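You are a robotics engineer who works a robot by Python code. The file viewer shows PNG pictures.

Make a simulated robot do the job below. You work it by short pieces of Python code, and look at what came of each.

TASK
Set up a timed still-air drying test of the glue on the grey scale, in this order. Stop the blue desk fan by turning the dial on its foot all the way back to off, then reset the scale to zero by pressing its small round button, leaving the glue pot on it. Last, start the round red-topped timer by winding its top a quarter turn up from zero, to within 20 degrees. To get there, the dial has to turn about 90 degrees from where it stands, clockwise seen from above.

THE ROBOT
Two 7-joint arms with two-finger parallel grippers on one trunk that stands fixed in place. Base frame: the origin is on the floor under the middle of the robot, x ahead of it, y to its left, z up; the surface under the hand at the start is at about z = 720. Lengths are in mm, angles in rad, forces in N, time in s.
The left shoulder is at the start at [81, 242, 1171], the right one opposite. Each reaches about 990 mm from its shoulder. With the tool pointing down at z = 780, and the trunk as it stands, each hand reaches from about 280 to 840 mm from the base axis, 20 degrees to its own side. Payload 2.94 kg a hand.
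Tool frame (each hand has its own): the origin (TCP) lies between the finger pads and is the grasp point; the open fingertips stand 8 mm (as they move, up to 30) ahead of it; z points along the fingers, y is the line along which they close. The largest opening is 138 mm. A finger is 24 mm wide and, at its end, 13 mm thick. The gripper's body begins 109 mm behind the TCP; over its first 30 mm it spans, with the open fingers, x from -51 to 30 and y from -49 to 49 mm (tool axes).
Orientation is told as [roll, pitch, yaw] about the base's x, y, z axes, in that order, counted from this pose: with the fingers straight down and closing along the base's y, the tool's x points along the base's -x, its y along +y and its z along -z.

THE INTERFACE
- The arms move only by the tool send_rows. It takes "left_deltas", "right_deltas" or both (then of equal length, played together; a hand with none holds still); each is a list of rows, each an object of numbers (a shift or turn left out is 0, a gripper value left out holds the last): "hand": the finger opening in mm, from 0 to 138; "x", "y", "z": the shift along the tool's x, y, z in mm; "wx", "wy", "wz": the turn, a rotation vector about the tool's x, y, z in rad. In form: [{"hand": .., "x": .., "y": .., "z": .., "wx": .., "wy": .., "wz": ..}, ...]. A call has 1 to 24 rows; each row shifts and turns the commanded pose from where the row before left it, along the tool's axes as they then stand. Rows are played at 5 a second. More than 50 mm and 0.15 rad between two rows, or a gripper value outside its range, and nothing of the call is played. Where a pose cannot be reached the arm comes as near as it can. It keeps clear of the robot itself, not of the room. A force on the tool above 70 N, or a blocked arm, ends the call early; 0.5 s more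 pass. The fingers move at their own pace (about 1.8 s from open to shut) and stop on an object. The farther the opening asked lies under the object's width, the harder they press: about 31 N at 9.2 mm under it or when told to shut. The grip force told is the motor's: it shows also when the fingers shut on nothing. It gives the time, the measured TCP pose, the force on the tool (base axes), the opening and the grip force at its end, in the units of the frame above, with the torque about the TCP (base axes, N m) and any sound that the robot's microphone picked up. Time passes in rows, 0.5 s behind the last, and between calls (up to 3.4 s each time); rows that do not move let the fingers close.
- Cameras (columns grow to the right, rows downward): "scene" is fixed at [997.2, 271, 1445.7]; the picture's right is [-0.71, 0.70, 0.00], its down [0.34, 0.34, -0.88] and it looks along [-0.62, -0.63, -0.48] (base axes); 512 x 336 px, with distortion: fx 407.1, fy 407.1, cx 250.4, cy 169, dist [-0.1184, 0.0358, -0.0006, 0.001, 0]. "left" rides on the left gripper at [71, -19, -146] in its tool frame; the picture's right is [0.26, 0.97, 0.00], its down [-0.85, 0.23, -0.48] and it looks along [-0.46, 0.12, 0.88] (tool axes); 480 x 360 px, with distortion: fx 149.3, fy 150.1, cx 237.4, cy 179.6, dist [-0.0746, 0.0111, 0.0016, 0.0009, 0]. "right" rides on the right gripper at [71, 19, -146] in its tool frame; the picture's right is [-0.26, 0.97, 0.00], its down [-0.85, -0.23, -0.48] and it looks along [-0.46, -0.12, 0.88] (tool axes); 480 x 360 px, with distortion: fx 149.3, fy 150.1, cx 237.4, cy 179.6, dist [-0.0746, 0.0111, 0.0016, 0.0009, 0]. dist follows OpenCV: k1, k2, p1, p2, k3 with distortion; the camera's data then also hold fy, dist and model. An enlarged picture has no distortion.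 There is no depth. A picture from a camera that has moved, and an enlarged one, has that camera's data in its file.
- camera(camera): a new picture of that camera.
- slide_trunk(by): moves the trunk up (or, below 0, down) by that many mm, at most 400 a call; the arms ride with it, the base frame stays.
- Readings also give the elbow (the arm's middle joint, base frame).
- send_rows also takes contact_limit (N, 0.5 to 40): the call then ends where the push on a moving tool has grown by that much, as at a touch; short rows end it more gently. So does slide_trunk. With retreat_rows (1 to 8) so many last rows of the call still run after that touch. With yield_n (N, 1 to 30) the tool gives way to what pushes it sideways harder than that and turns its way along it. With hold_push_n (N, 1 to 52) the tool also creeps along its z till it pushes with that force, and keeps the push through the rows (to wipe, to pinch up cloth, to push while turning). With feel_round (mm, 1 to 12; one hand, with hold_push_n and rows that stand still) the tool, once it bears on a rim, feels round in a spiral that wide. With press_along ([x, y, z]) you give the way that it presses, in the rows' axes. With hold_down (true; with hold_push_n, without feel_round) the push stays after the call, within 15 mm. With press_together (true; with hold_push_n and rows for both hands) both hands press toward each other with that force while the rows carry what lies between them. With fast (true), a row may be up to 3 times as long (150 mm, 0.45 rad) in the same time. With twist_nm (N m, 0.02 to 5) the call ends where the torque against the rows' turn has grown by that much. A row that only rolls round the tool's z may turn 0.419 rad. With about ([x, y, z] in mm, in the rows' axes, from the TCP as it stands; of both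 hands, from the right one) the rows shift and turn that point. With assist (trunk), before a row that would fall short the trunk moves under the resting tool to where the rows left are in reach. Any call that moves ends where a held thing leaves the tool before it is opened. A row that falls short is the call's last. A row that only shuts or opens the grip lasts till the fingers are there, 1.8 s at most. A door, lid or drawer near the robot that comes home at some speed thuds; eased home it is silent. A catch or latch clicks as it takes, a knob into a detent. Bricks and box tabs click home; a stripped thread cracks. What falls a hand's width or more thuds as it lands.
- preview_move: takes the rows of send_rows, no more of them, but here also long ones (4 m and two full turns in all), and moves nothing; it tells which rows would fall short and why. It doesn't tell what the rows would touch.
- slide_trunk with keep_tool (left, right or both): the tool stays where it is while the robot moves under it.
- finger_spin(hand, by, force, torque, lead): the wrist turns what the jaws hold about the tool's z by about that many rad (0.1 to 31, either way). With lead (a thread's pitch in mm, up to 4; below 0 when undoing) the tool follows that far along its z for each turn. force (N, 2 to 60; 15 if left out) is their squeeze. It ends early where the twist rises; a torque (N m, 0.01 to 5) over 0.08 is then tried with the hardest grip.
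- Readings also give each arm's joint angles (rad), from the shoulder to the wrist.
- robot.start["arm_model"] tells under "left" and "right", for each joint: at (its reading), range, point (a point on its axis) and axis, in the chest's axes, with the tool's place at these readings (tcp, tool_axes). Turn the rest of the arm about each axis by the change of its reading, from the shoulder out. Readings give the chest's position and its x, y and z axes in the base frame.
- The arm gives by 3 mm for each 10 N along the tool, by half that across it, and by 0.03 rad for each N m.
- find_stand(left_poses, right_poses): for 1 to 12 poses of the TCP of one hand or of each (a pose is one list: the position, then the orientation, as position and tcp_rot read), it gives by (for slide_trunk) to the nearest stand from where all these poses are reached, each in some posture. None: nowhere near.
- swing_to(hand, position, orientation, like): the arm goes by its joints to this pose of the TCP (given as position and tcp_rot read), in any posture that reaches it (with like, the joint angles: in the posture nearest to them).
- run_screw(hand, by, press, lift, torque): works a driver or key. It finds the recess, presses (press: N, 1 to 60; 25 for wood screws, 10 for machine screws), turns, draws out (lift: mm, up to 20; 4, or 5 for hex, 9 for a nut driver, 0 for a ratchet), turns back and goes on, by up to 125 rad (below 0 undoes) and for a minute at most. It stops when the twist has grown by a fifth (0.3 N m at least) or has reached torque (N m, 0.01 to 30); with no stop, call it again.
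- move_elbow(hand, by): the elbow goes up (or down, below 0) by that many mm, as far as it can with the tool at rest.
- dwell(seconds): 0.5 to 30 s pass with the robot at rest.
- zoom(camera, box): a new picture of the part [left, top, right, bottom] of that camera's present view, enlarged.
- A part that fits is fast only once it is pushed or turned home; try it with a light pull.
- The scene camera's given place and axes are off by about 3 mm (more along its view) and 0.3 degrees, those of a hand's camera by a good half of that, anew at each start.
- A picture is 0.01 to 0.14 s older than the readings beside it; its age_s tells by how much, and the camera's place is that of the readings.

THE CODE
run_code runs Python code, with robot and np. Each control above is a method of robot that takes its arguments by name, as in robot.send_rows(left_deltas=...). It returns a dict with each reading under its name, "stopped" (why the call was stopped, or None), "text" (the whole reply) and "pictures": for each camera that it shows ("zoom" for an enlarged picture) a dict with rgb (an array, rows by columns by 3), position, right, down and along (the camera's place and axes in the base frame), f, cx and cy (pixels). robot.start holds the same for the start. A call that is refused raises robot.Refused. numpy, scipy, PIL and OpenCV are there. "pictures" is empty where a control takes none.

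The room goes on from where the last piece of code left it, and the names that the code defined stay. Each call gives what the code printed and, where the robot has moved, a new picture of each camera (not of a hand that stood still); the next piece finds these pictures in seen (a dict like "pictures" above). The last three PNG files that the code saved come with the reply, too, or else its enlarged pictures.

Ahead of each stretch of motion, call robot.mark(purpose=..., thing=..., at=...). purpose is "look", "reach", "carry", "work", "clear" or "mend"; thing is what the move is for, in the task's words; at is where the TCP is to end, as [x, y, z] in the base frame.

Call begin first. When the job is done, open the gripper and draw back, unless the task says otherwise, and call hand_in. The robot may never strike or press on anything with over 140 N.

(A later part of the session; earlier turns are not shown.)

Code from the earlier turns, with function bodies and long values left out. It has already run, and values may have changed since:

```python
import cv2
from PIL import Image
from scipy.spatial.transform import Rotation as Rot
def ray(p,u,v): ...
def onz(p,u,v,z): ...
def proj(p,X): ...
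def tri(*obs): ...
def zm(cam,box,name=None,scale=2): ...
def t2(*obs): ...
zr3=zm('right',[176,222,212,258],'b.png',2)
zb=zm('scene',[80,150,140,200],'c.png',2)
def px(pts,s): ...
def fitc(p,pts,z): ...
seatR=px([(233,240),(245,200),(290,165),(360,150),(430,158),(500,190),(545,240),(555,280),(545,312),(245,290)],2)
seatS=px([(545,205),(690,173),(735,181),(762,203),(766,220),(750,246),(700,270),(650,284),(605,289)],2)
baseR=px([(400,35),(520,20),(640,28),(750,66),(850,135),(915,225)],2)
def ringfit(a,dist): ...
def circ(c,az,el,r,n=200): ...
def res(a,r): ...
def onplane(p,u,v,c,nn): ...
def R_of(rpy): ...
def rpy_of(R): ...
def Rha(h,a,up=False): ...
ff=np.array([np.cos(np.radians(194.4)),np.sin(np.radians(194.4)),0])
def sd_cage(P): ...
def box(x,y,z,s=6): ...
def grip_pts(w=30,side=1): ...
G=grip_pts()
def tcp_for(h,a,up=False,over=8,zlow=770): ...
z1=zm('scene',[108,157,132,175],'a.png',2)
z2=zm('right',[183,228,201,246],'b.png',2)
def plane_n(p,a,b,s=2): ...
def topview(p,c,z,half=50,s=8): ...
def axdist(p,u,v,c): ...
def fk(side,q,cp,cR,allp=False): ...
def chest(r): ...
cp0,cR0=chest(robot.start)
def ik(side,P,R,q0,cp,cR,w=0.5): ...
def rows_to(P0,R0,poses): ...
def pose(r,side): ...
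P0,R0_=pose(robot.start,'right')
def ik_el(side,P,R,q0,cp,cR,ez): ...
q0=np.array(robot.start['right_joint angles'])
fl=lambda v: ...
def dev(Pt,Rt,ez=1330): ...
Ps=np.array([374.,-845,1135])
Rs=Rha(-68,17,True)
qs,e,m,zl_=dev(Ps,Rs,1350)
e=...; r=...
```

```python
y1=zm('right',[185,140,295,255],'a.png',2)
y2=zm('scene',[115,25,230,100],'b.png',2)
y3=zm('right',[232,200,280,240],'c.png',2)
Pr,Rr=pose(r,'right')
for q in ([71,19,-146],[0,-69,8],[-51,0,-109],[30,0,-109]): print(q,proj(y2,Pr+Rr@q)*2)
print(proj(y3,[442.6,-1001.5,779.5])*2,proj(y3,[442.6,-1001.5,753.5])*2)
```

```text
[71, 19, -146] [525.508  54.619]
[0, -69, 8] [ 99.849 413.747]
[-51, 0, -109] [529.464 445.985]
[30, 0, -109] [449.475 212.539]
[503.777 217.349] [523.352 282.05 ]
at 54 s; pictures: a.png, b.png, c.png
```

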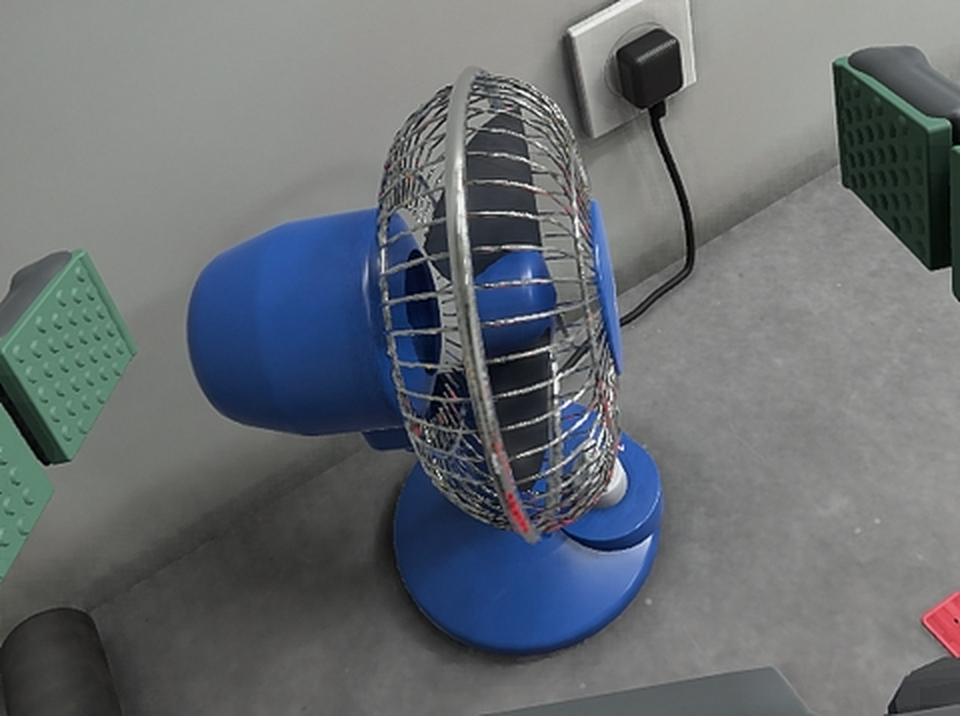

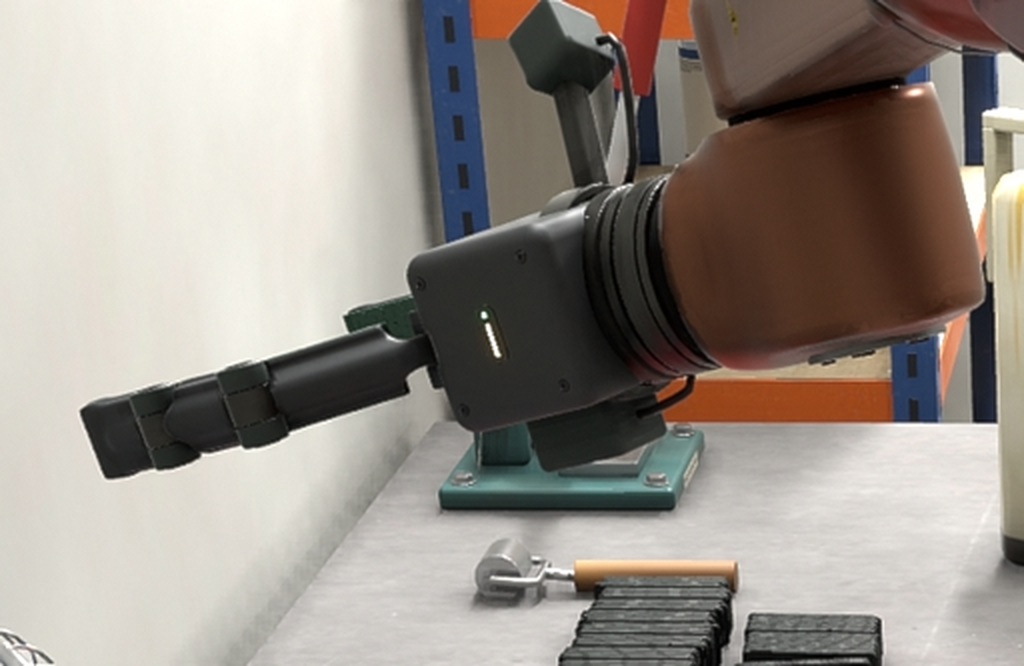

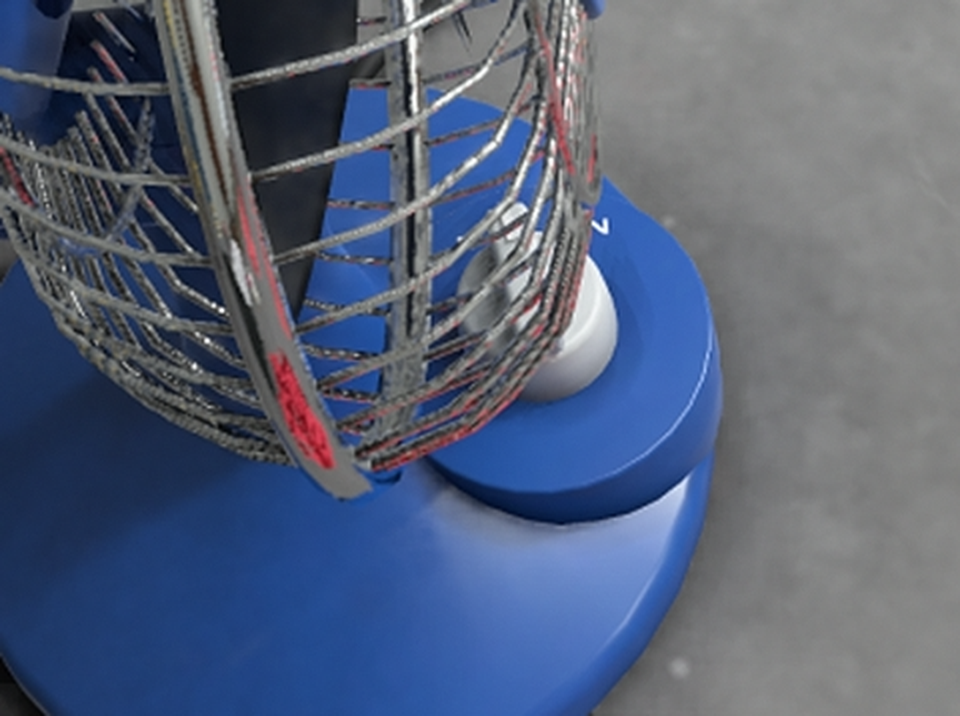

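```python
def t2(*obs): return tri(*[(p,*px([(u,v)],2)[0]) for p,u,v in obs])
print('speck',t2((zr3,850,35),(y3,680,667)),t2((zr3,212,135),(y3,668,221)))
print('mark2',t2((z2,224,319),(y3,597,225)))
print('ptr',t2((z2,285,515),(y3,516,204)))
seatY=px([(430,458),(480,484),(550,493),(620,473),(680,425),(711,350),(700,285),(665,228)],2)
for z in (750,755,760,765,770): print(z,fitc(zr3,seatR,z)[0],fitc(y3,seatY,z)[0])
baseY=px([(405,590),(440,630),(520,656),(590,637),(640,590),(661,530)],2)
for z in (720,725,730): print(z,fitc(zr3,baseR,z)[0],fitc(y1,baseY,z)[0])
```

```text
speck (array([ 397.136, -899.527,  765.48 ]), [22.593125301662624, 22.593125301662432]) (array([  420.709, -1040.989,   724.882]), [4.116405167446059, 4.1164051674457784])
mark2 (array([  427.033, -1016.128,   762.805]), [3.821835485451877, 3.82183548545169])
ptr (array([  436.481, -1000.854,   793.158]), [3.316647039932408, 3.3166470399327066])
750 [  446.073 -1004.182    35.609] [ 437.913 -992.4     35.035]
755 [  441.125 -1000.41     35.206] [ 436.642 -989.878   34.681]
760 [ 436.176 -996.638   34.803] [ 435.37  -987.356   34.328]
765 [ 431.227 -992.866   34.4  ] [ 434.098 -984.834   33.975]
770 [ 426.278 -989.095   33.997] [ 432.826 -982.311   33.621]
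720 [ 491.701 -986.387   84.143] [ 489.092 -979.229   85.867]
725 [ 486.584 -983.044   83.252] [ 487.406 -976.976   85.05 ]
730 [ 481.466 -979.7     82.36 ] [ 485.721 -974.723   84.234]
at 54 s; pictures: none, as the robot has not moved
```

```python
robot.mark(purpose='reach',thing='dial on the foot of the blue desk fan',at=[374.,-845,935])
r=robot.slide_trunk(by=-200);print(r['text'])
```

```text
time: 57.9
left_position: [589.3, -0.5, 866.5]
left_tcp_rot: [-0.005, 0.004, 0.0]
left_wrist_force: [0.2, 1.9, 0.2]
left_moment: [-0.01, 0.0, -0.06]
left_opening: 137.8
left_grasp_force: 0.1
left_joint angles: [1.754, 0.658, -0.794, 1.932, 1.719, -2.005, 1.672]
left_elbow: [523.1, 319.5, 973.6]
right_position: [374.4, -845.2, 934.7]
right_tcp_rot: [-0.013, 1.273, 1.945]
right_wrist_force: [-0.3, 0.0, -0.5]
right_moment: [-0.01, 0.01, -0.02]
right_opening: 138.2
right_grasp_force: 0.0
right_joint angles: [2.325, 0.752, 1.742, 2.049, -0.597, -1.004, 1.412]
right_elbow: [463.0, -357.2, 1156.8]
trunk travel left (down, up): [-125.0, 609.0]
chest position: [110.4, -1.1, 957.1]
chest axes: [[0.9524, 0.0001, -0.3048], [0.0, 1.0, 0.0006], [0.3048, -0.0005, 0.9524]]
at 58 s; pictures: scene, right, left
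```

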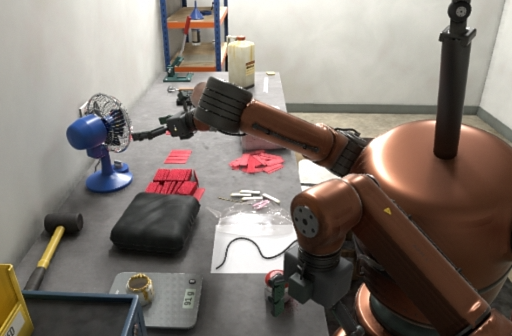

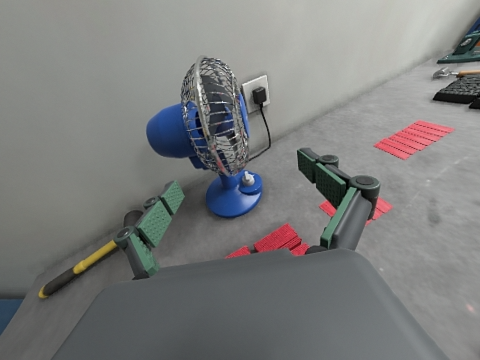

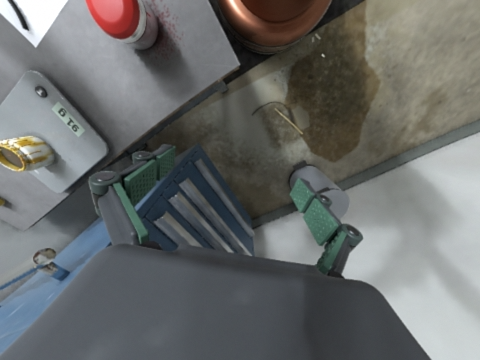

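```python
r200=r
x1=zm('right',[232,162,272,198],'a.png',2)
x2=zm('right',[140,50,290,225],'b.png',2)
l1=zm('left',[0,0,180,140],'c.png',2)
print(proj(x1,[436,-990,757])*2)
```

```text
[413.783 395.472]
at 62 s; pictures: a.png, b.png, c.png
```

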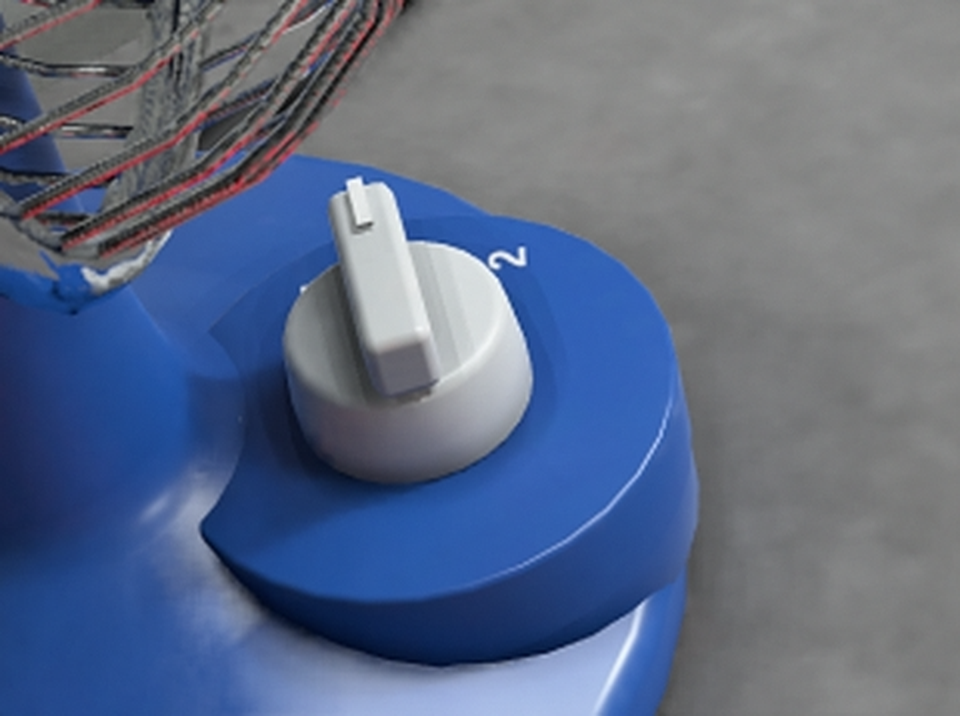

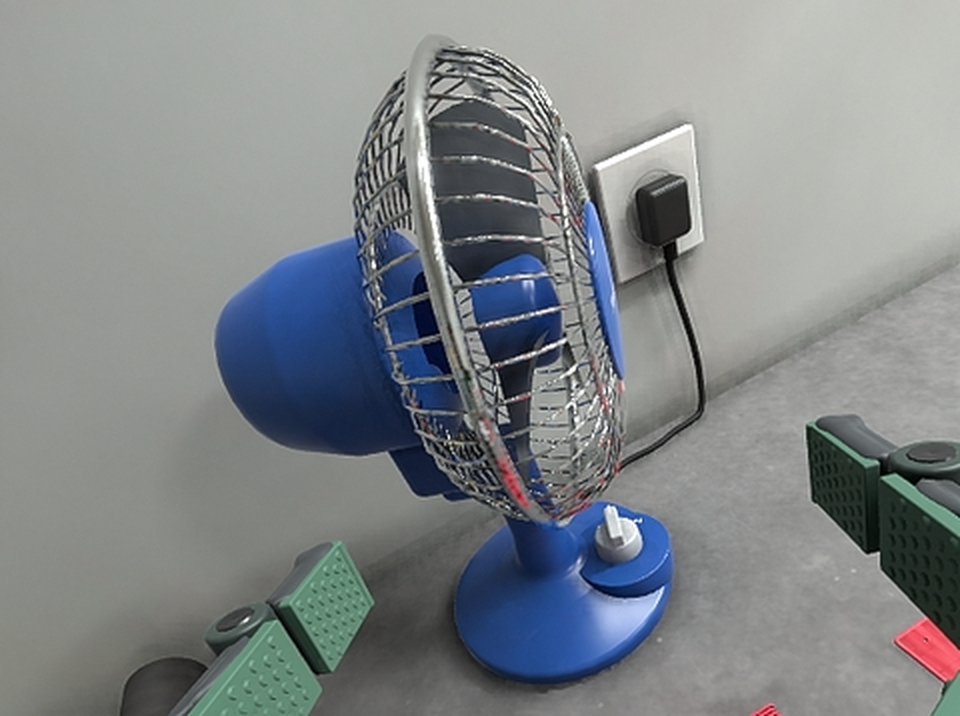

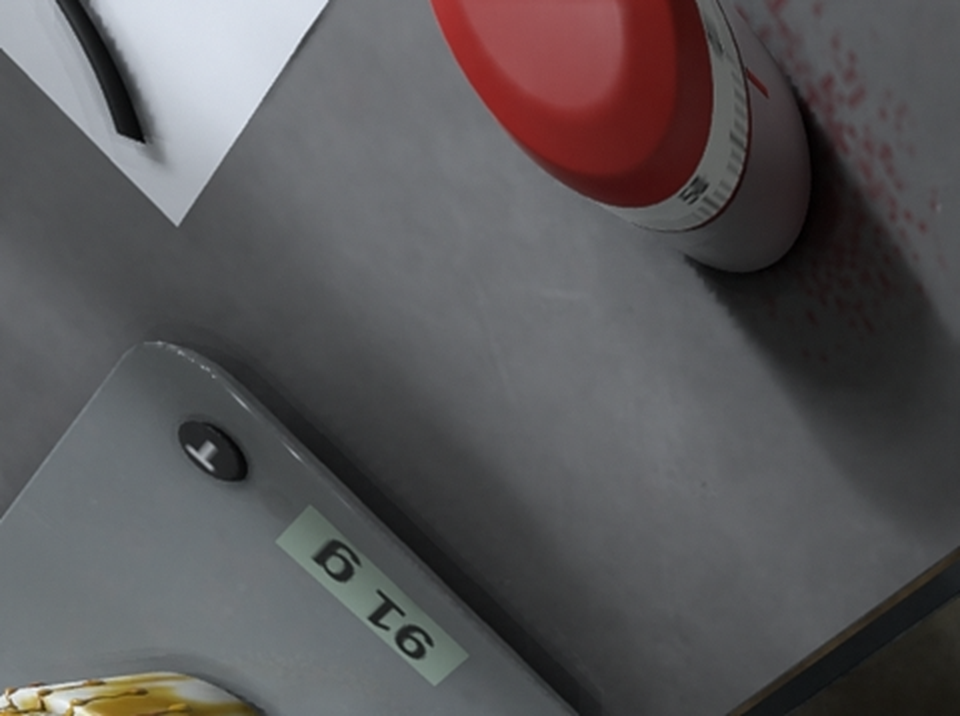

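```python
print('ptr x1-y3',t2((x1,354,180),(y3,516,204)),'x1-z2',t2((x1,354,180),(z2,285,515)),'x1-z1',t2((x1,354,180),(z1,341,148)))
print('mark2',t2((x1,508,258),(y3,600,224)),t2((x1,508,258),(z2,224,319)))
seatX=px([(205,538),(250,582),(340,602),(440,596),(520,568),(605,512),(655,450),(672,390),(668,325),(630,270),(570,232),(520,219)],2)
kbX=px([(297,435),(335,470),(400,484),(460,474),(510,440),(532,390)],2)
ktX=px([(285,350),(305,385),(350,402),(450,385),(495,345),(504,305),(480,262),(440,243),(320,275),(292,310)],2)
for z in (750,754,758,762): print(z,'seat',fitc(x1,seatX,z)[0],fitc(y3,seatY,z)[0],fitc(zr3,seatR,z)[0],fitc(zb,seatS,z)[0],'kb',fitc(x1,kbX,z)[0])
for z in (766,770,774): print(z,'kt',fitc(x1,ktX,z)[0])
for z in (778,782,786):
    a=onz(x1,*px([(358,188)],2)[0],z);b=onz(x1,*px([(400,341)],2)[0],z);d=a-b
    print(z,(a+b)/2,np.degrees(np.arctan2(d[1],d[0])),np.linalg.norm(d),'w',np.linalg.norm(onz(x1,*px([(367,340)],2)[0],z)-onz(x1,*px([(431,330)],2)[0],z)))
baseX=px([(458,635),(490,668),(550,683),(610,665),(655,625)],2)
for z in (715,720,725): print(z,fitc(x2,baseX,z)[0],fitc(y1,baseY,z)[0])
```

```text
ptr x1-y3 (array([ 439.23 , -999.71 ,  788.079]), [0.8201777894683218, 0.8201777894682902]) x1-z2 (array([  444.121, -1008.683,   783.403]), [3.4109799165026584, 3.4109799165022765]) x1-z1 (array([  442.106, -1004.276,   778.91 ]), [3.2150328137982065, 3.21503281379813])
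mark2 (array([  428.473, -1014.855,   758.122]), [0.12335918579363539, 0.12335918579369312]) (array([  431.049, -1021.724,   755.956]), [3.5965569122850383, 3.596556912284732])
750 seat [ 439.097 -995.745   35.487] [ 437.913 -992.4     35.035] [  446.073 -1004.182    35.609] [ 435.075 -985.803   33.726] kb [ 439.188 -996.677   16.753]
754 seat [ 437.377 -992.338   35.007] [ 436.896 -990.382   34.752] [  442.114 -1001.165    35.287] [ 438.307 -978.576   33.532] kb [ 437.466 -993.258   16.526]
758 seat [ 435.657 -988.932   34.526] [ 435.879 -988.365   34.469] [ 438.155 -998.147   34.964] [ 441.539 -971.35    33.338] kb [ 435.745 -989.839   16.3  ]
762 seat [ 433.936 -985.526   34.046] [ 434.861 -986.347   34.187] [ 434.196 -995.13    34.642] [ 444.771 -964.124   33.144] kb [ 434.023 -986.42    16.073]
766 kt [ 438.245 -995.03    14.848]
770 kt [ 436.438 -991.439   14.636]
774 kt [ 434.631 -987.848   14.423]
778 [ 437.564 -994.433  778.   ] -64.365777210986 29.748340543528087 w 8.238217478363001
782 [ 435.686 -990.689  782.   ] -64.36577721098617 29.30350554474637 w 8.11502917962118
786 [ 433.809 -986.946  786.   ] -64.36577721098602 28.858670545964603 w 7.99184088087925
715 [ 493.466 -988.473   89.177] [ 490.778 -981.482   86.684]
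720 [ 490.721 -984.776   87.828] [ 489.092 -979.229   85.867]
725 [ 487.976 -981.079   86.479] [ 487.406 -976.976   85.05 ]
at 62 s; pictures: none, as the robot has not moved
```

```python
K=np.array([437,-992.3,775.]);RC=np.array([*(K-12*ff)[:2],927.])
for n,q in (('1',(305,290)),('speck',(242,418)),('2',(508,258))):
    d=onz(x1,*px([q],2)[0],755)[:2]-[437,-991.5];print(n,np.degrees(np.arctan2(d[1],d[0])),np.linalg.norm(d))
cp,cR=chest(r);Pr,Rr=pose(r,'right');q=np.array(r['right_joint angles'])
hs=(-65,-50,-35,-25,-20,-15,-12,-10,-8,-6,-4)
for a in (17,):
    path=[tcp_for(h,a,True,over=6,zlow=771) for h in hs]
    print(robot.preview_move(right_deltas=rows_to(Pr,Rr,path))['text'])
    for h,(P,R) in zip(hs,path):
        q,e=ik('right',P,R,q,cp,cR);print(h,P.round(),q,round(e,1),fk('right',q,cp,cR,True)[2][[3,5]].round().ravel())
for h in (-12,-10,-8,-6):
    P,R=tcp_for(h,17,True,over=6,zlow=771);print(h,robot.find_stand(right_poses=[fl([*P,*rpy_of(R)])])['by'])
ringX=px([(432,40),(418,90),(420,170),(435,260),(460,350),(490,440),(520,500),(560,522)],2)
Xc,nn,e1,e2=circ(RC,np.radians(194.4),0,105,60)
a=np.array(Image.open('b.png').convert('RGB'))
for rr,aa in ((105,0),(67,38),(40,43),(85,31),(98,19)):
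    for X in circ(RC+aa*ff,np.radians(194.4),0,rr,60)[0]: cv2.circle(a,tuple(int(v) for v in proj(x2,X)*2),2,(255,255,0) if aa==0 else (255,0,0),-1)
Image.fromarray(a).save('a.png')
```

```text
1 -41.90940080160864 27.83521365073781
speck 13.470381407054637 23.66044995497078
2 -105.23415336174597 27.202204783780925
every row is in reach
-65 [ 429. -975.  791.] [ 1.915  0.997  2.115  1.547 -0.338 -0.876  1.391] 0.0 [ 449. -468. 1032.  325. -752.  866.]
-50 [ 425. -978.  791.] [ 1.837  1.136  2.131  1.442 -0.428 -1.176  1.368] 0.0 [ 413. -511. 1021.  267. -789.  866.]
-35 [ 421. -981.  791.] [ 1.697  1.284  2.198  1.23  -0.499 -1.405  1.367] 0.0 [ 365. -552. 1003.  220. -840.  866.]
-25 [ 420. -984.  791.] [ 1.539  1.383  2.296  1.025 -0.521 -1.517  1.388] 0.0 [ 325. -577.  986.  197. -880.  866.]
-20 [ 419. -986.  791.] [ 1.422  1.429  2.372  0.897 -0.516 -1.559  1.409] 0.0 [ 302. -589.  976.  188. -902.  866.]
-15 [ 418. -987.  791.] [ 1.259  1.469  2.467  0.747 -0.48  -1.591  1.444] 0.0 [ 275. -600.  963.  181. -924.  866.]
-12 [ 418. -988.  791.] [ 1.128  1.488  2.535  0.64  -0.436 -1.601  1.474] 0.0 [ 256. -607.  953.  178. -937.  866.]
-10 [ 418. -989.  791.] [ 1.018  1.494  2.566  0.562 -0.367 -1.606  1.503] 0.0 [ 241. -611.  946.  176. -946.  866.]
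-8 [ 418. -990.  791.] [ 0.886  1.491  2.566  0.476 -0.246 -1.606  1.541] 0.0 [ 225. -614.  937.  175. -955.  866.]
-6 [ 418. -990.  791.] [ 0.711  1.498  2.566  0.351 -0.085 -1.579  1.58 ] 0.0 [ 200. -619.  932.  173. -965.  866.]
-4 [ 418. -991.  791.] [ 0.469  1.45   2.079  0.275  0.624 -1.541  1.673] 0.0 [ 177. -622.  923.  173. -974.  867.]
-12 None
-10 None
-8 None
-6 None
at 67 s; pictures: scene, a.png
```

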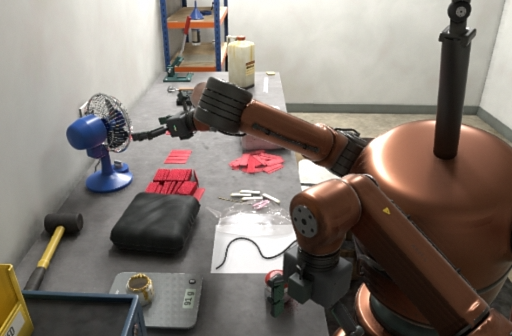

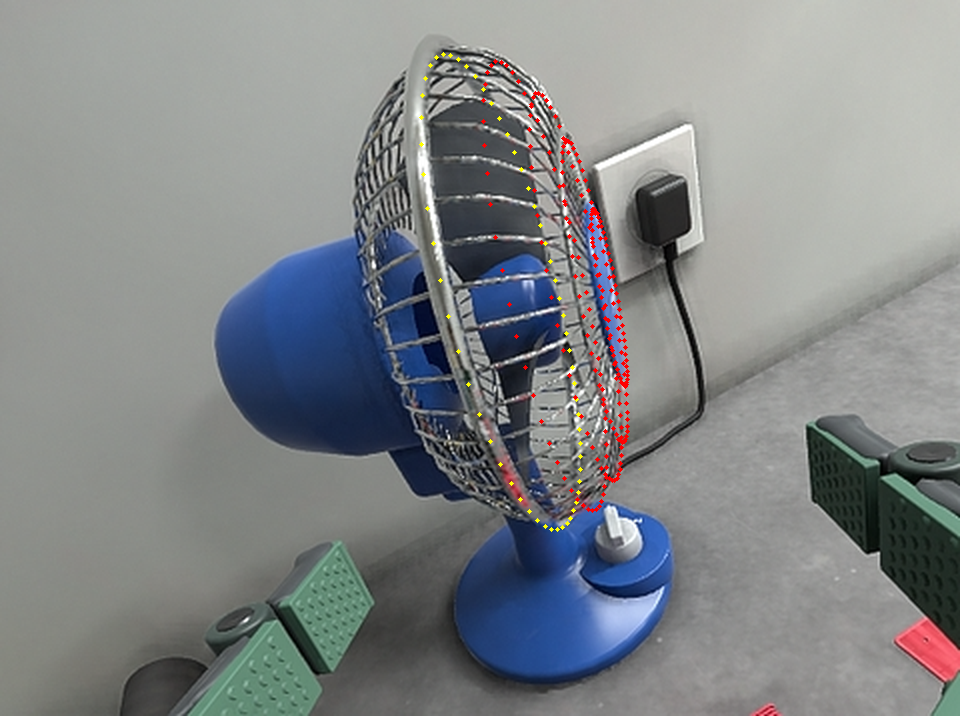

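```python
def ext(w): return 8+22*np.sqrt(max(0,1-((w-20)/118)**2)) if w>20 else 30
def clear(P,R,w):
    f=np.vstack([box((-15,15),(s*w/2,s*(w/2+20))[::s],(-60,ext(w))) for s in (1,-1)]+[box((-15,15),(-w/2-22,w/2+22),(-109,-60))])
    return [round(sd_cage(P+v@R.T).min()) for v in (f,G['body'],G['cam'])]
def slerp(Ra,Rb,s): return Rot.from_rotvec(Rot.from_matrix(Rb@Ra.T).as_rotvec()*s).as_matrix()@Ra
ease=lambda n:[(1-np.cos(np.pi*i/n))/2 for i in range(1,n+1)]
def bez(A,C,B,s): return (1-s)**2*A+2*s*(1-s)*C+s*s*B
pg,Rg=tcp_for(-65,17,True,over=6,zlow=771)
Pp=pg-Rg[:,2]*45
C=Pp-Rg[:,2]*80
path=[(bez(Pr,C,Pp,s),slerp(Rr,Rg,s),24) for s in ease(12)]
for i,(P,R,w) in enumerate(path): print(P.round(),clear(P,R,max(24,138-13*max(0,i-2))))
ok=min(min(clear(P,R,max(24,138-13*max(0,i-2)))) for i,(P,R,w) in enumerate(path))>15
if ok:
    robot.mark(purpose='reach',thing='dial on the foot of the blue desk fan',at=fl(pg))
    r=robot.send_rows(right_deltas=rows_to(Pr,Rr,path));print(r['text'])
    w1=zm('right',[205,130,295,200],'a.png',2)
    w2=zm('scene',[100,135,170,185],'b.png',2)
```

```text
[ 375. -846.  931.] [58, 156, 179]
[ 375. -848.  921.] [55, 152, 174]
[ 376. -852.  905.] [51, 145, 165]
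[ 378. -859.  886.] [37, 136, 154]
[ 381. -868.  867.] [30, 126, 140]
[ 385. -879.  849.] [25, 115, 125]
[ 391. -891.  833.] [21, 104, 110]
[ 396. -904.  821.] [18, 92, 95]
[ 402. -917.  813.] [15, 81, 82]
[ 407. -927.  808.] [13, 72, 71]
[ 410. -934.  805.] [12, 66, 65]
[ 411. -936.  804.] [12, 64, 62]
at 67 s; pictures: none, as the robot has not moved
```

```python
robot.mark(purpose='reach',thing='dial on the foot of the blue desk fan',at=fl(pg))
r=robot.send_rows(right_deltas=rows_to(Pr,Rr,path));print(r['text'])
w1=zm('right',[205,130,295,200],'a.png',2)
w2=zm('scene',[100,135,170,185],'b.png',2)
```

```text
time: 70.6
left_position: [590.6, -1.2, 866.0]
left_tcp_rot: [0.0, 0.0, 0.001]
left_wrist_force: [-0.2, -0.6, -0.3]
left_moment: [0.01, 0.0, 0.01]
left_opening: 137.8
left_grasp_force: 0.0
left_joint angles: [1.754, 0.656, -0.798, 1.932, 1.717, -2.007, 1.672]
left_elbow: [524.3, 318.5, 972.3]
right_position: [409.1, -936.8, 804.9]
right_tcp_rot: [0.006, 1.274, 2.009]
right_wrist_force: [-0.3, -0.7, 0.3]
right_moment: [-0.01, 0.01, -0.02]
right_opening: 24.8
right_grasp_force: 0.1
right_joint angles: [2.007, 0.965, 2.079, 1.723, -0.335, -0.969, 1.314]
right_elbow: [455.1, -447.9, 1056.4]
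right joints allow a turn about the tool's z of: [2.618, -6.283]
trunk travel left (down, up): [-125.0, 609.0]
chest position: [110.3, -1.3, 957.1]
chest axes: [[0.9525, 0.0002, -0.3047], [0.0, 1.0, 0.0008], [0.3047, -0.0007, 0.9525]]
at 72 s; pictures: scene, right, a.png, b.png
```

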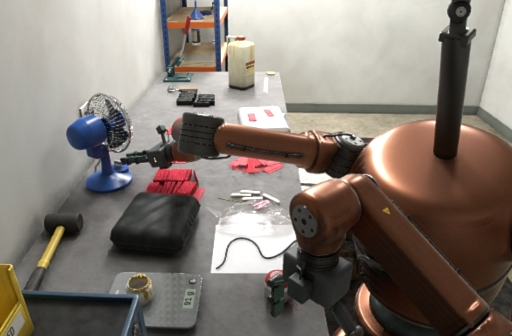

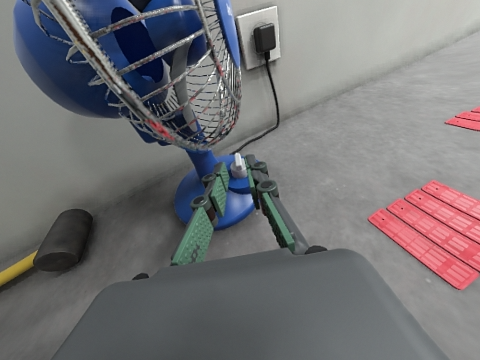

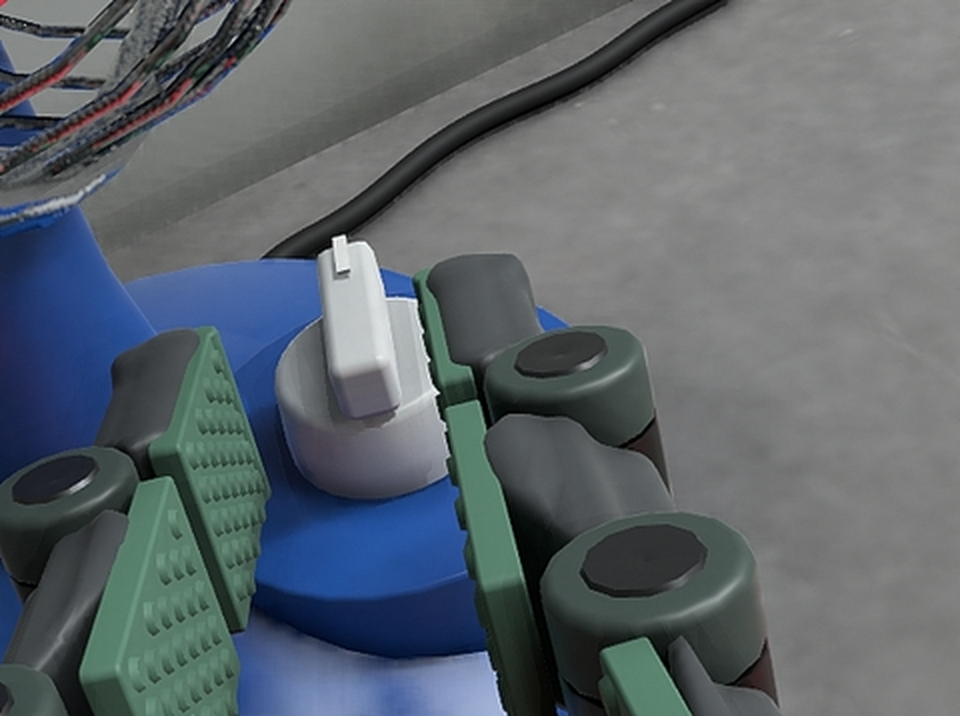

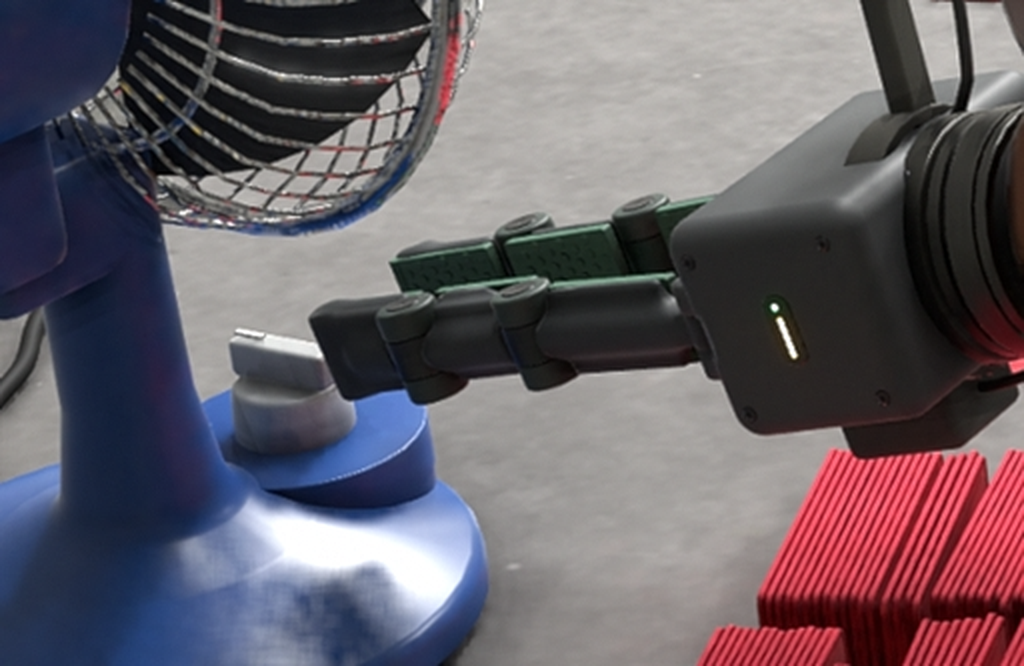

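```python
Pr,Rr=pose(r,'right')
def in_tool(p,u,v,P,R,axis,val,s=2):
    o,d=ray(p,*px([(u,v)],s)[0]);o=R.T@(o-P);d=R.T@d;return o+d*(val-o[axis])/d[axis]
print('cam in tool',Rr.T@(w1['position']-Pr))
for n,q,x in (('Ltop',(215,328),12),('Lbot',(270,495),-12),('Rtop',(414,275),12)):
    print(n,in_tool(w1,*q,Pr,Rr,0,x),in_tool(w1,*q,Pr,Rr,1,-12.4 if n[0]=='L' else 12.4))
print('Rtop tri',Rr.T@(t2((w1,414,275),(w2,391,263))[0]-Pr),t2((w1,414,275),(w2,391,263))[1])
print('Rtop scene',in_tool(w2,391,263,Pr,Rr,1,12.4))
print('ptr',t2((w1,338,236),(x1,354,180)),t2((w1,338,236),(y3,516,204)),t2((w1,338,236),(w2,237,330)))
print('tail',t2((w1,364,369),(x1,400,341)))
ktW=px([(276,385),(290,415),(330,430),(400,420),(430,400),(410,300),(300,335),(283,355)],2)
kbW=px([(300,465),(335,490),(385,498),(430,485)],2)
for z in (766,770,774): print(z,'kt',fitc(w1,ktW,z)[0],fitc(x1,ktX,z)[0])
for z in (778,782,786):
    a=onz(w1,*px([(341,245)],2)[0],z);b=onz(w1,*px([(364,369)],2)[0],z);d=a-b
    print(z,(a+b)/2,np.degrees(np.arctan2(d[1],d[0])),np.linalg.norm(d))
```

```text
cam in tool [  70.34    19.301 -144.644]
Ltop [ 12.    -12.601  19.102] [ 12.367 -12.4    18.072]
Lbot [-12.    -13.255  21.867] [ -9.839 -12.4    17.497]
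Rtop [12.    11.168 19.679] [20.837 12.4   -5.213]
Rtop tri [ 5.62  10.684 28.541] [3.0473865251400456, 3.0473865251399666]
Rtop scene [ 2.156 12.4   29.198]
ptr (array([  444.626, -1008.851,   778.571]), [0.10198630350550238, 0.10198630350546792]) (array([  439.859, -1001.89 ,   784.418]), [0.4299483135721812, 0.42994831357224716]) (array([  441.605, -1003.477,   779.211]), [2.9938228423982096, 2.9938228423979396])
tail (array([ 434.302, -987.283,  770.899]), [0.02704791695543261, 0.027047916955458554])
766 kt [ 437.35  -993.866   15.013] [ 438.245 -995.03    14.848]
770 kt [ 434.792 -989.665   14.608] [ 436.438 -991.439   14.636]
774 kt [ 432.234 -985.464   14.204] [ 434.631 -987.848   14.423]
778 [ 436.712 -993.662  778.   ] -63.27263527792903 30.89065035631634
782 [ 433.949 -989.098  782.   ] -63.272635277929 29.985429833054305
786 [ 431.185 -984.533  786.   ] -63.272635277929076 29.08020930979237
at 72 s; pictures: none, as the robot has not moved
```

```python
def camR(p): return np.array([p['right'],p['down'],p['along']]).T
CT={}
for side in ('left','right'):
    P_,R_=pose(robot.start,side);p=robot.start['pictures'][side];CT[side]=(R_.T@(p['position']-P_),R_.T@camR(p))
print(CT['right'])
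def tool_from(p,side):
    R=camR(p)@np.linalg.inv(CT[side][1]);U,_,V=np.linalg.svd(R);R=U@V;return p['position']-R@CT[side][0],R
Pz,Rz=tool_from(w1,'right');print(Pz,rpy_of(Rz),Pr,rpy_of(Rr))
for n,q,x in (('Ltop',(215,328),11.5),('Lbot',(270,495),-11.5),('Rtop',(414,275),11.5)): print(n,in_tool(w1,*q,Pz,Rz,0,x))
ptr_t=in_tool(w1,338,236,Pz,Rz,0,0)
for z in (778,780,782,784): print(z,Rz.T@(onz(w1,*px([(338,236)],2)[0],z)-Pz))
tipR=in_tool(w1,414,275,Pz,Rz,0,11.5)
Xtrue=Pz+Rz@tipR
off=px([(391,263)],2)[0]-proj(w2,Xtrue);print('scene px offset',off)
for X,n in ((Pz+Rz@np.array([11.5,-25.5,tipR[2]]),'Ltop outer'),(Pz+Rz@np.array([-11.5,-25.5,tipR[2]]),'Lbot outer')): print(n,(proj(w2,X)+off)*2)
u=px([(237,330)],2)[0]-off
print(tri((w2,*u),(w1,*px([(338,236)],2)[0])))
u=px([(294,427)],2)[0]-off
kbS=px([(234,432),(250,447),(290,454),(330,445),(352,428)],2)-off
for z in (751,754,757): print(z,fitc(w2,kbS,z)[0],fitc(w1,kbW,z)[0],fitc(x1,kbX,z)[0])
```

```text
(array([  69.739,   19.506, -145.681]), array([[-0.26 , -0.849, -0.46 ],
       [ 0.966, -0.229, -0.124],
       [-0.   , -0.476,  0.879]]))
[ 409.847 -937.736  805.182] [0.001 1.274 2.004] [ 409.1 -936.8  804.9] [0.006 1.274 2.009]
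Ltop [ 11.5   -12.267  17.714]
Lbot [-11.5   -12.509  18.559]
Rtop [11.5   11.445 18.399]
778 [-2.568 -1.833 84.503]
780 [-1.509 -1.52  81.13 ]
782 [-0.449 -1.208 77.758]
784 [ 0.61  -0.895 74.385]
scene px offset [-5.156 17.774]
Ltop outer [305.47  320.269]
Lbot outer [339.447 398.246]
(array([ 437.925, -997.864,  787.757]), [0.29848606613802825, 0.29848606613827783])
751 [  423.756 -1003.257    16.188] [ 437.275 -996.423   17.179] [ 438.758 -995.822   16.697]
754 [ 426.233 -997.754   16.118] [ 435.534 -993.514   16.864] [ 437.466 -993.258   16.526]
757 [ 428.709 -992.251   16.048] [ 433.794 -990.606   16.549] [ 436.175 -990.694   16.356]
at 72 s; pictures: none, as the robot has not moved
```

```python
for X in ([30,-49,-109],[-30,-49,-109],[-51,-25,-139],[71,19,-146]): print(X,(proj(w2,Pz+Rz@np.array(X))+off)*2)
TIP=19.0
def tcp_for(h,a,over=8,zlow=776.5,side=0):
    R=Rha(h,a,True);hd=np.array([np.cos(np.radians(h)),np.sin(np.radians(h)),0])
    low=np.array([K[0],K[1],zlow])+hd*over
    return low-R@np.array([-11.5,-side,TIP]),R
K=np.array([431.9,-985.7,780.]);RC=np.array([*(K-12*ff)[:2],934.])
pg,Rg=tcp_for(-64.5,17);print(pg,Rg.T@(pg-Pz),clear(pg,Rg,24))
cmdP,cmdR=path[-1][:2]
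path=[(cmdP+(pg-cmdP)*s,slerp(cmdR,Rg,s),24) for s in np.linspace(0,1,9)[1:]]
robot.mark(purpose='reach',thing='dial on the foot of the blue desk fan',at=fl(pg))
r=robot.send_rows(right_deltas=rows_to(cmdP,cmdR,path),contact_limit=3);print(r['text'])
w3=zm('right',[210,135,280,195],'a.png',2)
w4=zm('scene',[100,145,150,185],'b.png',2)
```

```text
[30, -49, -109] [602.806 237.666]
[-30, -49, -109] [691.082 452.741]
[-51, -25, -139] [865.907 473.044]
[71, 19, -146] [810.371 -35.638]
[ 428.969 -979.556  793.053] [ 1.844  0.745 47.515] [14, 24, 12]
time: 75.4
left_position: [590.7, -1.2, 866.0]
left_tcp_rot: [0.0, 0.0, 0.001]
left_wrist_force: [0.5, 0.0, 0.5]
left_moment: [0.02, 0.02, 0.0]
left_opening: 137.8
left_grasp_force: 0.1
left_joint angles: [1.756, 0.656, -0.798, 1.932, 1.717, -2.007, 1.672]
left_elbow: [524.3, 318.5, 972.3]
right_position: [428.3, -981.4, 793.7]
right_tcp_rot: [0.005, 1.274, 2.019]
right_wrist_force: [0.4, 0.2, 1.4]
right_moment: [0.01, 0.0, 0.04]
right_opening: 24.8
right_grasp_force: 0.0
right_joint angles: [1.939, 1.037, 2.135, 1.522, -0.351, -0.869, 1.349]
right_elbow: [442.5, -476.5, 1041.8]
right joints allow a turn about the tool's z of: [2.793, -6.283]
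trunk travel left (down, up): [-125.0, 609.0]
chest position: [110.3, -1.4, 957.1]
chest axes: [[0.9524, 0.0002, -0.3047], [0.0, 1.0, 0.0008], [0.3047, -0.0008, 0.9524]]
at 77 s; pictures: scene, right, a.png, b.png
```

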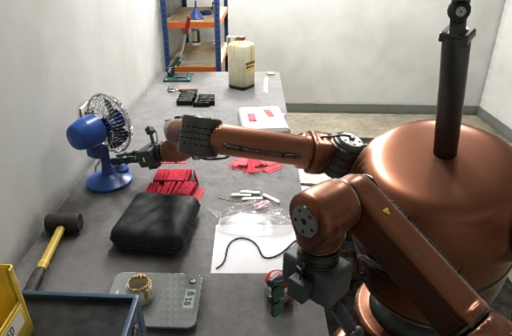

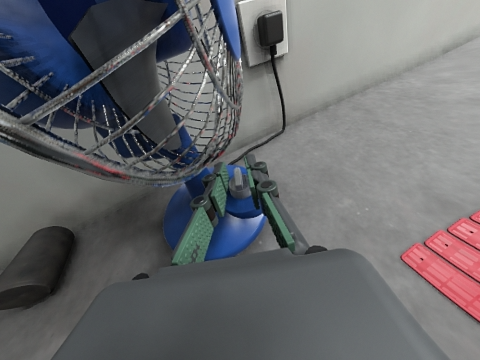

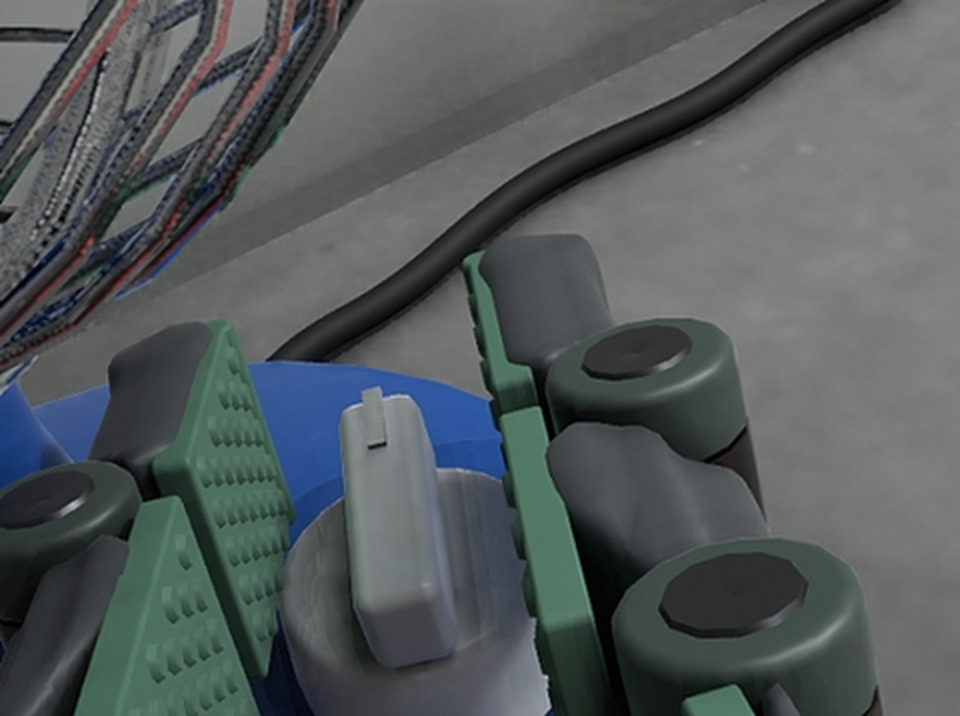

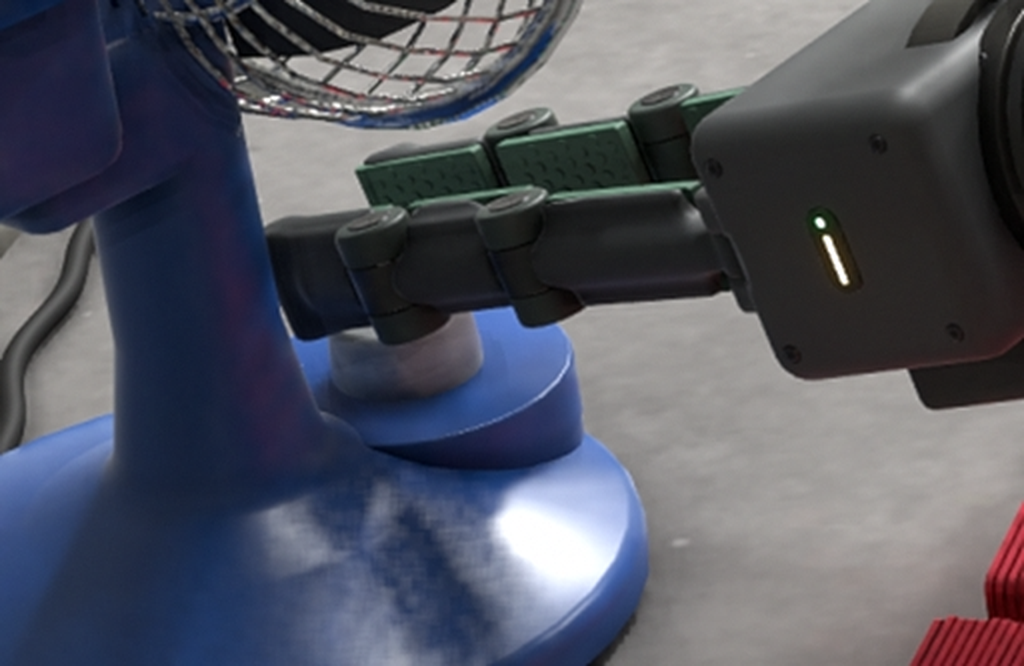

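```python
Pz,Rz=tool_from(w3,'right');print(Pz,rpy_of(Rz))
for n,q,x in (('Ltop',(231,321),11.5),('Lbot',(291,515),-11.5),('Rtop',(463,258),11.5)): print(n,in_tool(w3,*q,Pz,Rz,0,x))
print('hand only',t2((w3,372,389),(w1,338,236)),t2((w3,372,389),(x1,354,180)),t2((w3,372,389),(y3,516,204)))
print('tail',t2((w3,398,598),(w1,364,369)),t2((w3,398,598),(x1,400,341)))
tipR=in_tool(w3,463,258,Pz,Rz,0,11.5)
off4=px([(357,168)],2)[0]-proj(w4,Pz+Rz@tipR);print(off4)
print('Lbot outer',(proj(w4,Pz+Rz@np.array([-11.5,-25,tipR[2]]))+off4)*2)
# knob pointer in w4 from earlier scene zoom z1
o,d=ray(z1,*px([(341,148)],2)[0]);u=proj(w4,o+d*1500)-off4
X,e=tri((w4,*u),(w3,*px([(372,389)],2)[0]));print(X,e,Rz.T@(X-Pz))
for z in (780,783,786):
    a=onz(w3,*px([(377,400)],2)[0],z);b=onz(w3,*px([(398,598)],2)[0],z);d=a-b
    print(z,(a+b)/2,Rz.T@((a+b)/2-Pz),np.degrees(np.arctan2(d[1],d[0])),np.linalg.norm(d))
print('lowest corner',Pz+Rz@np.array([-11.5,0,tipR[2]]))
```

```text
[ 428.653 -980.837  794.552] [-0.002  1.273  2.011]
Ltop [ 11.5   -12.239  17.667]
Lbot [-11.5   -13.021  19.263]
Rtop [11.5   11.31  18.686]
hand only (array([  440.801, -1002.355,   783.835]), [0.1550776199800688, 0.15507761998009154]) (array([  444.213, -1007.499,   779.273]), [0.39731247335474607, 0.39731247335474146]) (array([  439.591, -1001.2  ,   785.42 ]), [0.5137133255542904, 0.5137133255544407])
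tail (array([ 429.525, -978.459,  779.382]), [0.5803089659484846, 0.5803089659486302]) (array([ 428.638, -976.277,  782.786]), [0.44649446913088353, 0.4464944691309976])
[-5.06  20.578]
Lbot outer [294.564 333.668]
[ 438.609 -998.836  787.283] [0.05432039574217949, 0.054320395741985356] [-0.919 -1.284 21.758]
780 [ 436.065 -991.27   780.   ] [-10.209  -2.221  16.322] -64.8173171345596 29.411775671327824
783 [ 434.227 -988.624  783.   ] [-8.275 -1.695 12.402] -64.81731713455966 28.70020045347325
786 [ 432.389 -985.978  786.   ] [-6.341 -1.17   8.483] -64.81731713455962 27.98862523561845
lowest corner [ 434.865 -993.92   778.07 ]
at 77 s; pictures: none, as the robot has not moved
```

```python
cmdP,cmdR=path[-1][:2]
P1=cmdP+np.array([0,0,-3.0])+cmdR[:,1]*-1.0
path=[((cmdP+P1)/2,cmdR,20),(P1,cmdR,16),(P1,cmdR,2),(P1,cmdR,2)]
robot.mark(purpose='reach',thing='dial on the foot of the blue desk fan',at=fl(P1))
r=robot.send_rows(right_deltas=rows_to(cmdP,cmdR,path));print(r['text'])
cmdP=P1
w5=zm('right',[210,135,280,195],'a.png',2)
w6=zm('scene',[100,145,150,185],'b.png',2)
```

```text
time: 79.2
left_position: [590.5, -1.1, 866.0]
left_tcp_rot: [0.0, 0.0, 0.001]
left_wrist_force: [0.2, -0.7, -0.5]
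left_mean force: [-0.33, -0.1, -0.33]
left_moment: [0.02, -0.01, 0.0]
left_opening: 137.8
left_grasp_force: 0.1
left_joint angles: [1.754, 0.656, -0.798, 1.932, 1.717, -2.007, 1.672]
left_elbow: [524.3, 318.5, 972.3]
right_position: [428.5, -980.9, 792.1]
right_tcp_rot: [0.012, 1.275, 2.025]
right_wrist_force: [-0.5, -1.8, 3.4]
right_mean force: [-0.35, -2.2, 3.61]
right_moment: [-0.17, -0.02, -0.01]
right_opening: 9.2
right_grasp_force: 31.1
right_joint angles: [1.932, 1.035, 2.14, 1.518, -0.346, -0.866, 1.346]
right_elbow: [440.2, -475.6, 1037.0]
right joints allow a turn about the tool's z of: [2.793, -6.283]
trunk travel left (down, up): [-125.0, 609.0]
chest position: [110.2, -1.1, 957.1]
chest axes: [[0.9525, 0.0, -0.3045], [0.0001, 1.0, 0.0005], [0.3045, -0.0005, 0.9525]]
at 81 s; pictures: scene, right, a.png, b.png
```

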